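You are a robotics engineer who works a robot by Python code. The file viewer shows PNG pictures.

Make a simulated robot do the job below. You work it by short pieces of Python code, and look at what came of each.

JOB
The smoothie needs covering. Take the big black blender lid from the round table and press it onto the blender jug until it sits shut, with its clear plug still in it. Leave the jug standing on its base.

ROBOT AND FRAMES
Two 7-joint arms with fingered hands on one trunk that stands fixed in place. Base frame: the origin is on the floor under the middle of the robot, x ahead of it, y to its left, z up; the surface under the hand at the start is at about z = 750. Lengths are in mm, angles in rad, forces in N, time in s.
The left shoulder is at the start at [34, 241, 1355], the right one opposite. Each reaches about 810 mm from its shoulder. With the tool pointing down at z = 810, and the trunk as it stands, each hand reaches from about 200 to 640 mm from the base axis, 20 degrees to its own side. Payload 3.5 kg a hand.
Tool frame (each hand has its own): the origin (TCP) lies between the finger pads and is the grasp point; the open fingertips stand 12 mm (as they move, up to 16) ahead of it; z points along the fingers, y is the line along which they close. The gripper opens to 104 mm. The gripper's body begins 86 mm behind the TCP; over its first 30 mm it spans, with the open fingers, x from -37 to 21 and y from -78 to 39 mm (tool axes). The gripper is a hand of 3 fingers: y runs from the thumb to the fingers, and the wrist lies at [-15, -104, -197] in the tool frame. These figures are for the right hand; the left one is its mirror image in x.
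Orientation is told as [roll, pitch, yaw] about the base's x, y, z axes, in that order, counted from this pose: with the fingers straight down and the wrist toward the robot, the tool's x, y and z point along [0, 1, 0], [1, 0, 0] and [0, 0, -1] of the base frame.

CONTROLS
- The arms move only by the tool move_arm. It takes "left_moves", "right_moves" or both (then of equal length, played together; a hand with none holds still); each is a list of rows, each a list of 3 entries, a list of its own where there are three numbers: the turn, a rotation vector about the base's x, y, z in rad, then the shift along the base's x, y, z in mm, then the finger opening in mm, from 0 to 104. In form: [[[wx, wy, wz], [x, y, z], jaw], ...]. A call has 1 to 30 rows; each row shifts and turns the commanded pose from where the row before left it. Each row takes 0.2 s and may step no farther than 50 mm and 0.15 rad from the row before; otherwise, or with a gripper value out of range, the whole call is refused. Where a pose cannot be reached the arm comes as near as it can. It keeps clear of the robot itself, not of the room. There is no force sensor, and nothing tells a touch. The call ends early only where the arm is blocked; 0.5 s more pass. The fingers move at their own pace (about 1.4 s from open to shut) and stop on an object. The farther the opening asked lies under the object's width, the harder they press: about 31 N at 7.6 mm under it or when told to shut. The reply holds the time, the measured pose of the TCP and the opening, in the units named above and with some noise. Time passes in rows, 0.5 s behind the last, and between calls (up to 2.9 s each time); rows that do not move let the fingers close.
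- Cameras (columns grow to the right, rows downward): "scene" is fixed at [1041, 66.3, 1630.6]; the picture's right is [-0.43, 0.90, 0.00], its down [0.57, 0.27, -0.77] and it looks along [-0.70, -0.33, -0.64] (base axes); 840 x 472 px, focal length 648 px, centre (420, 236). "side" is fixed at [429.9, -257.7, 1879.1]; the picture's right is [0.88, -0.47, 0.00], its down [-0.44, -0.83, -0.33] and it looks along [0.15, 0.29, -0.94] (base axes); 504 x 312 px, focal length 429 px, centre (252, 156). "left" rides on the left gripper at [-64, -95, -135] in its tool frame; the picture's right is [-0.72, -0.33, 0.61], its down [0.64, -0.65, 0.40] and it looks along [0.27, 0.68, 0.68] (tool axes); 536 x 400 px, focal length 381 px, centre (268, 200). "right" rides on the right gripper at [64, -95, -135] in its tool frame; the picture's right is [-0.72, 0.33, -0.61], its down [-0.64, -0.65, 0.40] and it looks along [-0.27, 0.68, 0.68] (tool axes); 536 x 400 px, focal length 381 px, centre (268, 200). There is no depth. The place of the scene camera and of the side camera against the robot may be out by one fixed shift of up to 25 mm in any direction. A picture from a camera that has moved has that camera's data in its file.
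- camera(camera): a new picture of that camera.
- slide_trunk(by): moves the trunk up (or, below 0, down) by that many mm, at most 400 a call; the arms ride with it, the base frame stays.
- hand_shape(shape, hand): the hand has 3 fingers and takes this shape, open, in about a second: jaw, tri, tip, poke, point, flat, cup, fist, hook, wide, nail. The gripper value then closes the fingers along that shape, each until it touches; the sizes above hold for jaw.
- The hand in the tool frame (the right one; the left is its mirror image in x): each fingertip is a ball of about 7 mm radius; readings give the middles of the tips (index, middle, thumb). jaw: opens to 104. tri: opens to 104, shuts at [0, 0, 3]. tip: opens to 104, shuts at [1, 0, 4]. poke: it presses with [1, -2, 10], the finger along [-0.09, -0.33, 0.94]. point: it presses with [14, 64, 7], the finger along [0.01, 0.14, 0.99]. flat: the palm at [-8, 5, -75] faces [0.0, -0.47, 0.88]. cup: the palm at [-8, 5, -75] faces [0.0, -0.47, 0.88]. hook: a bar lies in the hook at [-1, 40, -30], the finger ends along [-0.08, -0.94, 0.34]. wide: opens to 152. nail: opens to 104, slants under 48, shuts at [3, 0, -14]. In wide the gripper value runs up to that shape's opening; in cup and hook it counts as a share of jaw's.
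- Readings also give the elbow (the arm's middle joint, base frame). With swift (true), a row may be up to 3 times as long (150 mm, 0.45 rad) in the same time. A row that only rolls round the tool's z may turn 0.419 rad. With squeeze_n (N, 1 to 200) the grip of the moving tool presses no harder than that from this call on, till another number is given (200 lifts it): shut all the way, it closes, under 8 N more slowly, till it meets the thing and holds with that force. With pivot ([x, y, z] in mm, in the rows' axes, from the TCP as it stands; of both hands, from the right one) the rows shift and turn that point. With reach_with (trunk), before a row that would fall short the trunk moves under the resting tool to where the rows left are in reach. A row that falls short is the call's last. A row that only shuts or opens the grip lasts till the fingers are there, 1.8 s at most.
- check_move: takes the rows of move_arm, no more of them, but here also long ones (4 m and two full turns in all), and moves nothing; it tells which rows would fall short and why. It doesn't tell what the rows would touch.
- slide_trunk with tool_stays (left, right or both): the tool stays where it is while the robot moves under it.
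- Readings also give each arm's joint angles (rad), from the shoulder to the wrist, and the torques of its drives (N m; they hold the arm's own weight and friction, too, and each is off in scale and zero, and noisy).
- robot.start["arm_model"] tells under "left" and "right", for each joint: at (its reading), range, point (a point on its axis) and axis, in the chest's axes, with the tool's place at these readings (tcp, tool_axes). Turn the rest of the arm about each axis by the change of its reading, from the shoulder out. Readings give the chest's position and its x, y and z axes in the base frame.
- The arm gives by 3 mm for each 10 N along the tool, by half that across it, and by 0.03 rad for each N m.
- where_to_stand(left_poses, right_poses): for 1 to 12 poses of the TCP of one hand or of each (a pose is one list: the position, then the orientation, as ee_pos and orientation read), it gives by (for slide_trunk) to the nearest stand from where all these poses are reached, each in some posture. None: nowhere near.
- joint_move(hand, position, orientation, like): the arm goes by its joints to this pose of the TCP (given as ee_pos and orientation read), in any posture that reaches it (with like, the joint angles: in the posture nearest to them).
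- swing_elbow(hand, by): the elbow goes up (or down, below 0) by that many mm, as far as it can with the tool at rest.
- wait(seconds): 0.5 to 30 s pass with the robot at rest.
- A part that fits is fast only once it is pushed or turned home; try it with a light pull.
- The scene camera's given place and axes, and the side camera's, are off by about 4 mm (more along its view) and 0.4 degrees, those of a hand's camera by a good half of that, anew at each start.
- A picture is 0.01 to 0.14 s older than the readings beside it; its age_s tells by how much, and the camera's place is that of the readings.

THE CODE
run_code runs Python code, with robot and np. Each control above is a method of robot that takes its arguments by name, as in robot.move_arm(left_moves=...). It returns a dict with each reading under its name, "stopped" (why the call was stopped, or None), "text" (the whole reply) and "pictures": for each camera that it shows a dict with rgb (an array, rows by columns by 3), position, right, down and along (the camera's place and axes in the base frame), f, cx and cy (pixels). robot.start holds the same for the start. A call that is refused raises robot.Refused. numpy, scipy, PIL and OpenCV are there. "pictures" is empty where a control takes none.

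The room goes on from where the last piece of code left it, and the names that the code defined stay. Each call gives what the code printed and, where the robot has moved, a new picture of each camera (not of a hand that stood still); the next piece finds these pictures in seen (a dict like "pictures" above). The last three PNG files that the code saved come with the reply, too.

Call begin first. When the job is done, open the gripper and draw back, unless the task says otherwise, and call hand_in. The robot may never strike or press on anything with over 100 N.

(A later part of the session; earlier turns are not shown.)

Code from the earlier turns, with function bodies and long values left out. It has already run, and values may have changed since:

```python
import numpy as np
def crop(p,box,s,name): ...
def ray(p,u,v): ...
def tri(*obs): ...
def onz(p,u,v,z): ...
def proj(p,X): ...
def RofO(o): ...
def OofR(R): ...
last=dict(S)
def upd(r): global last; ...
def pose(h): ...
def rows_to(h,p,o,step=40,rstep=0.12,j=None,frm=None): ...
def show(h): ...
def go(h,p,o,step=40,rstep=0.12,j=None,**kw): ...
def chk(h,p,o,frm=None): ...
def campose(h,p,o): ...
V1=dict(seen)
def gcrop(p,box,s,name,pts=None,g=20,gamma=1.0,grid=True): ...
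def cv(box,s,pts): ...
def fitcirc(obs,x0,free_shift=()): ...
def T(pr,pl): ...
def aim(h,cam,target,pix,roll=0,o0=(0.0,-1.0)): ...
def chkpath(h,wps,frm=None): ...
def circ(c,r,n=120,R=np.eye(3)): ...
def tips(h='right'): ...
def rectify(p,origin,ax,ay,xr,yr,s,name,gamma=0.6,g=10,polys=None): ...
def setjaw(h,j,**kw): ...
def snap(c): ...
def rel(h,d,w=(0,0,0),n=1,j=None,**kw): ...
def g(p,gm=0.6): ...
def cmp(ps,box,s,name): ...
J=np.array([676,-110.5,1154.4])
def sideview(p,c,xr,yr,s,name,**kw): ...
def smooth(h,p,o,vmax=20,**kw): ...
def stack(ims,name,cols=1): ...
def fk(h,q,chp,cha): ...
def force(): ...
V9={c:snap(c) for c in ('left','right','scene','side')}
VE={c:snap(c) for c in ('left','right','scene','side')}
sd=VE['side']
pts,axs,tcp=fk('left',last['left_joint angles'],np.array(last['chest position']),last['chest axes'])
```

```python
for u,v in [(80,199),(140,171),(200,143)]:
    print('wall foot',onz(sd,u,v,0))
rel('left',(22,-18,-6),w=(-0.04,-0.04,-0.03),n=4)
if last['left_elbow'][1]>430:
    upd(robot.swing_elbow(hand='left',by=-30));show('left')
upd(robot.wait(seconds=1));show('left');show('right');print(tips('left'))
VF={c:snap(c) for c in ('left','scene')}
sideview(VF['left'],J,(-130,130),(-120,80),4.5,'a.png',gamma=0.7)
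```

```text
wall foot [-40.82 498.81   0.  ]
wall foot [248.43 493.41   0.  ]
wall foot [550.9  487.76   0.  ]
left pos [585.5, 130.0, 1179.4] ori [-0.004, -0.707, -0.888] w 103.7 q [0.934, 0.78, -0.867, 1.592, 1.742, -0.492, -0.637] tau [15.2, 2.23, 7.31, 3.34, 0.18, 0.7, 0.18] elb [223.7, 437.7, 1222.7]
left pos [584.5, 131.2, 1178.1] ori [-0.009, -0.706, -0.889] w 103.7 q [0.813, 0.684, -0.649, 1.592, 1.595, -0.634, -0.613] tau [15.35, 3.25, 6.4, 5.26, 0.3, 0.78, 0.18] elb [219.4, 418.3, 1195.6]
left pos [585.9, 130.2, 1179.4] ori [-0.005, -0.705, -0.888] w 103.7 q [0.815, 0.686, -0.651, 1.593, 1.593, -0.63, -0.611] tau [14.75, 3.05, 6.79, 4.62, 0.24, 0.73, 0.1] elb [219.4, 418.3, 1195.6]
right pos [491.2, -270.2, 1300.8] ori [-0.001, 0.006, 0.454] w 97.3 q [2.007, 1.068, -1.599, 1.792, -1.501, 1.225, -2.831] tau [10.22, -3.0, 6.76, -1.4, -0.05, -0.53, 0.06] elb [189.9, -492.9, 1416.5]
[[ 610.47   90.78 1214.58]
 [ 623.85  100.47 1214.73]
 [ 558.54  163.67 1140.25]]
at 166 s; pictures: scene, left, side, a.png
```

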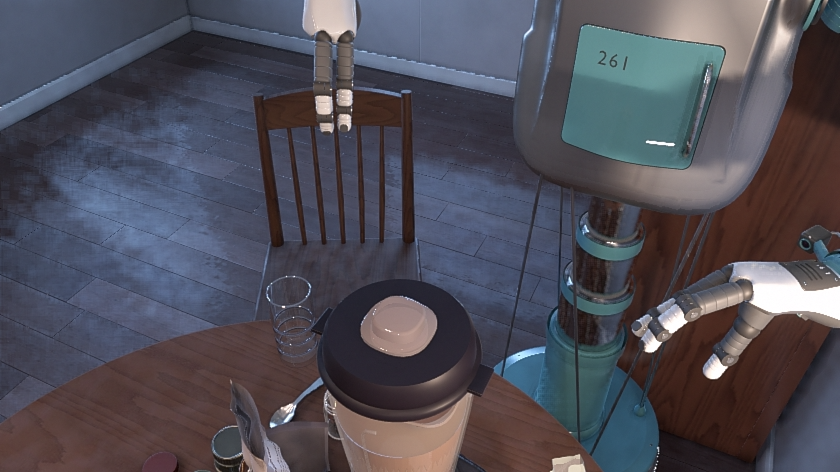

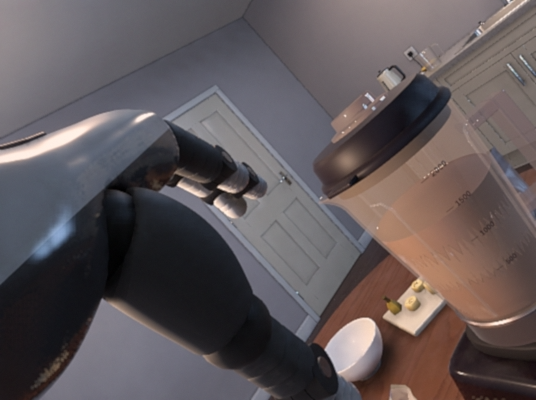

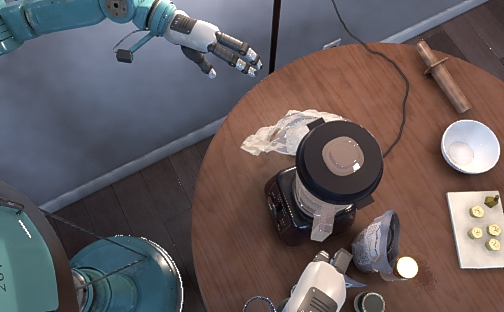

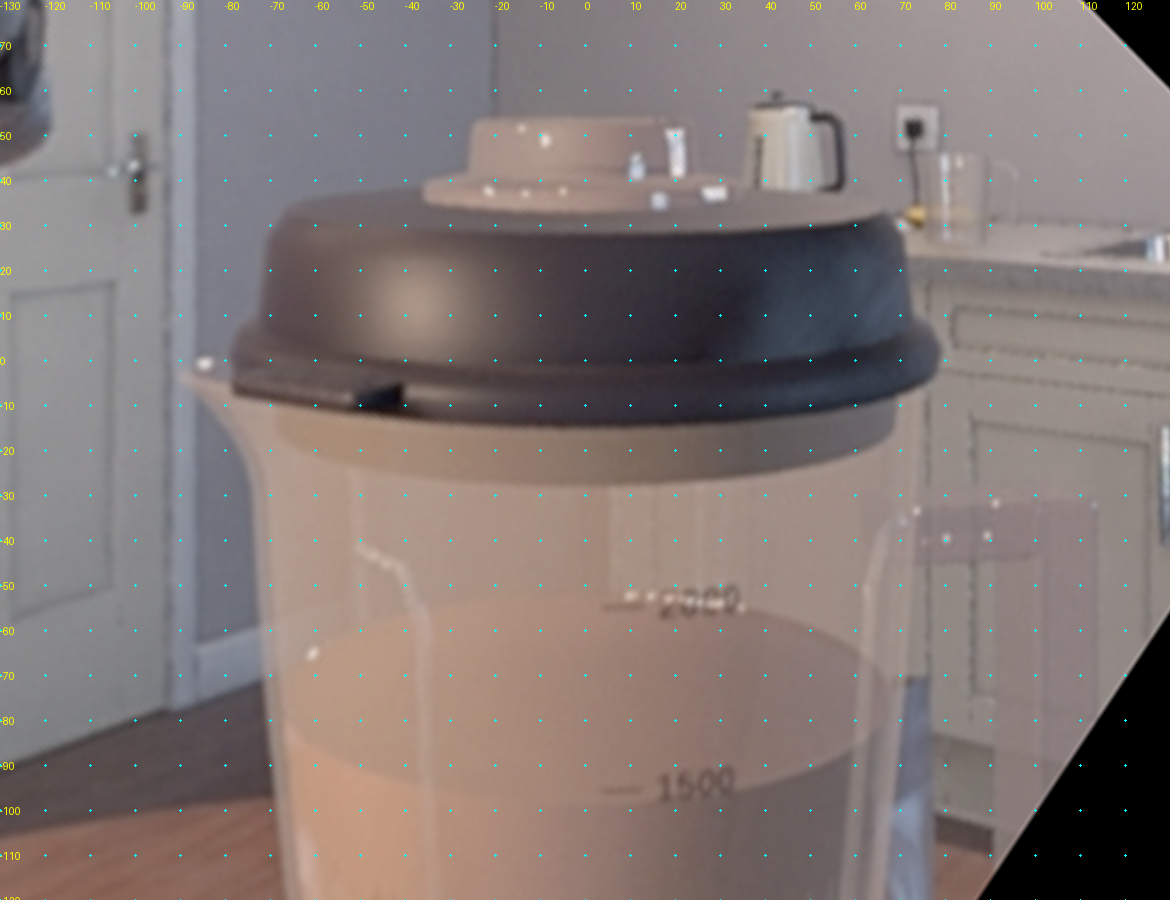

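Request:
hand_in()

```text
Handed in.
```

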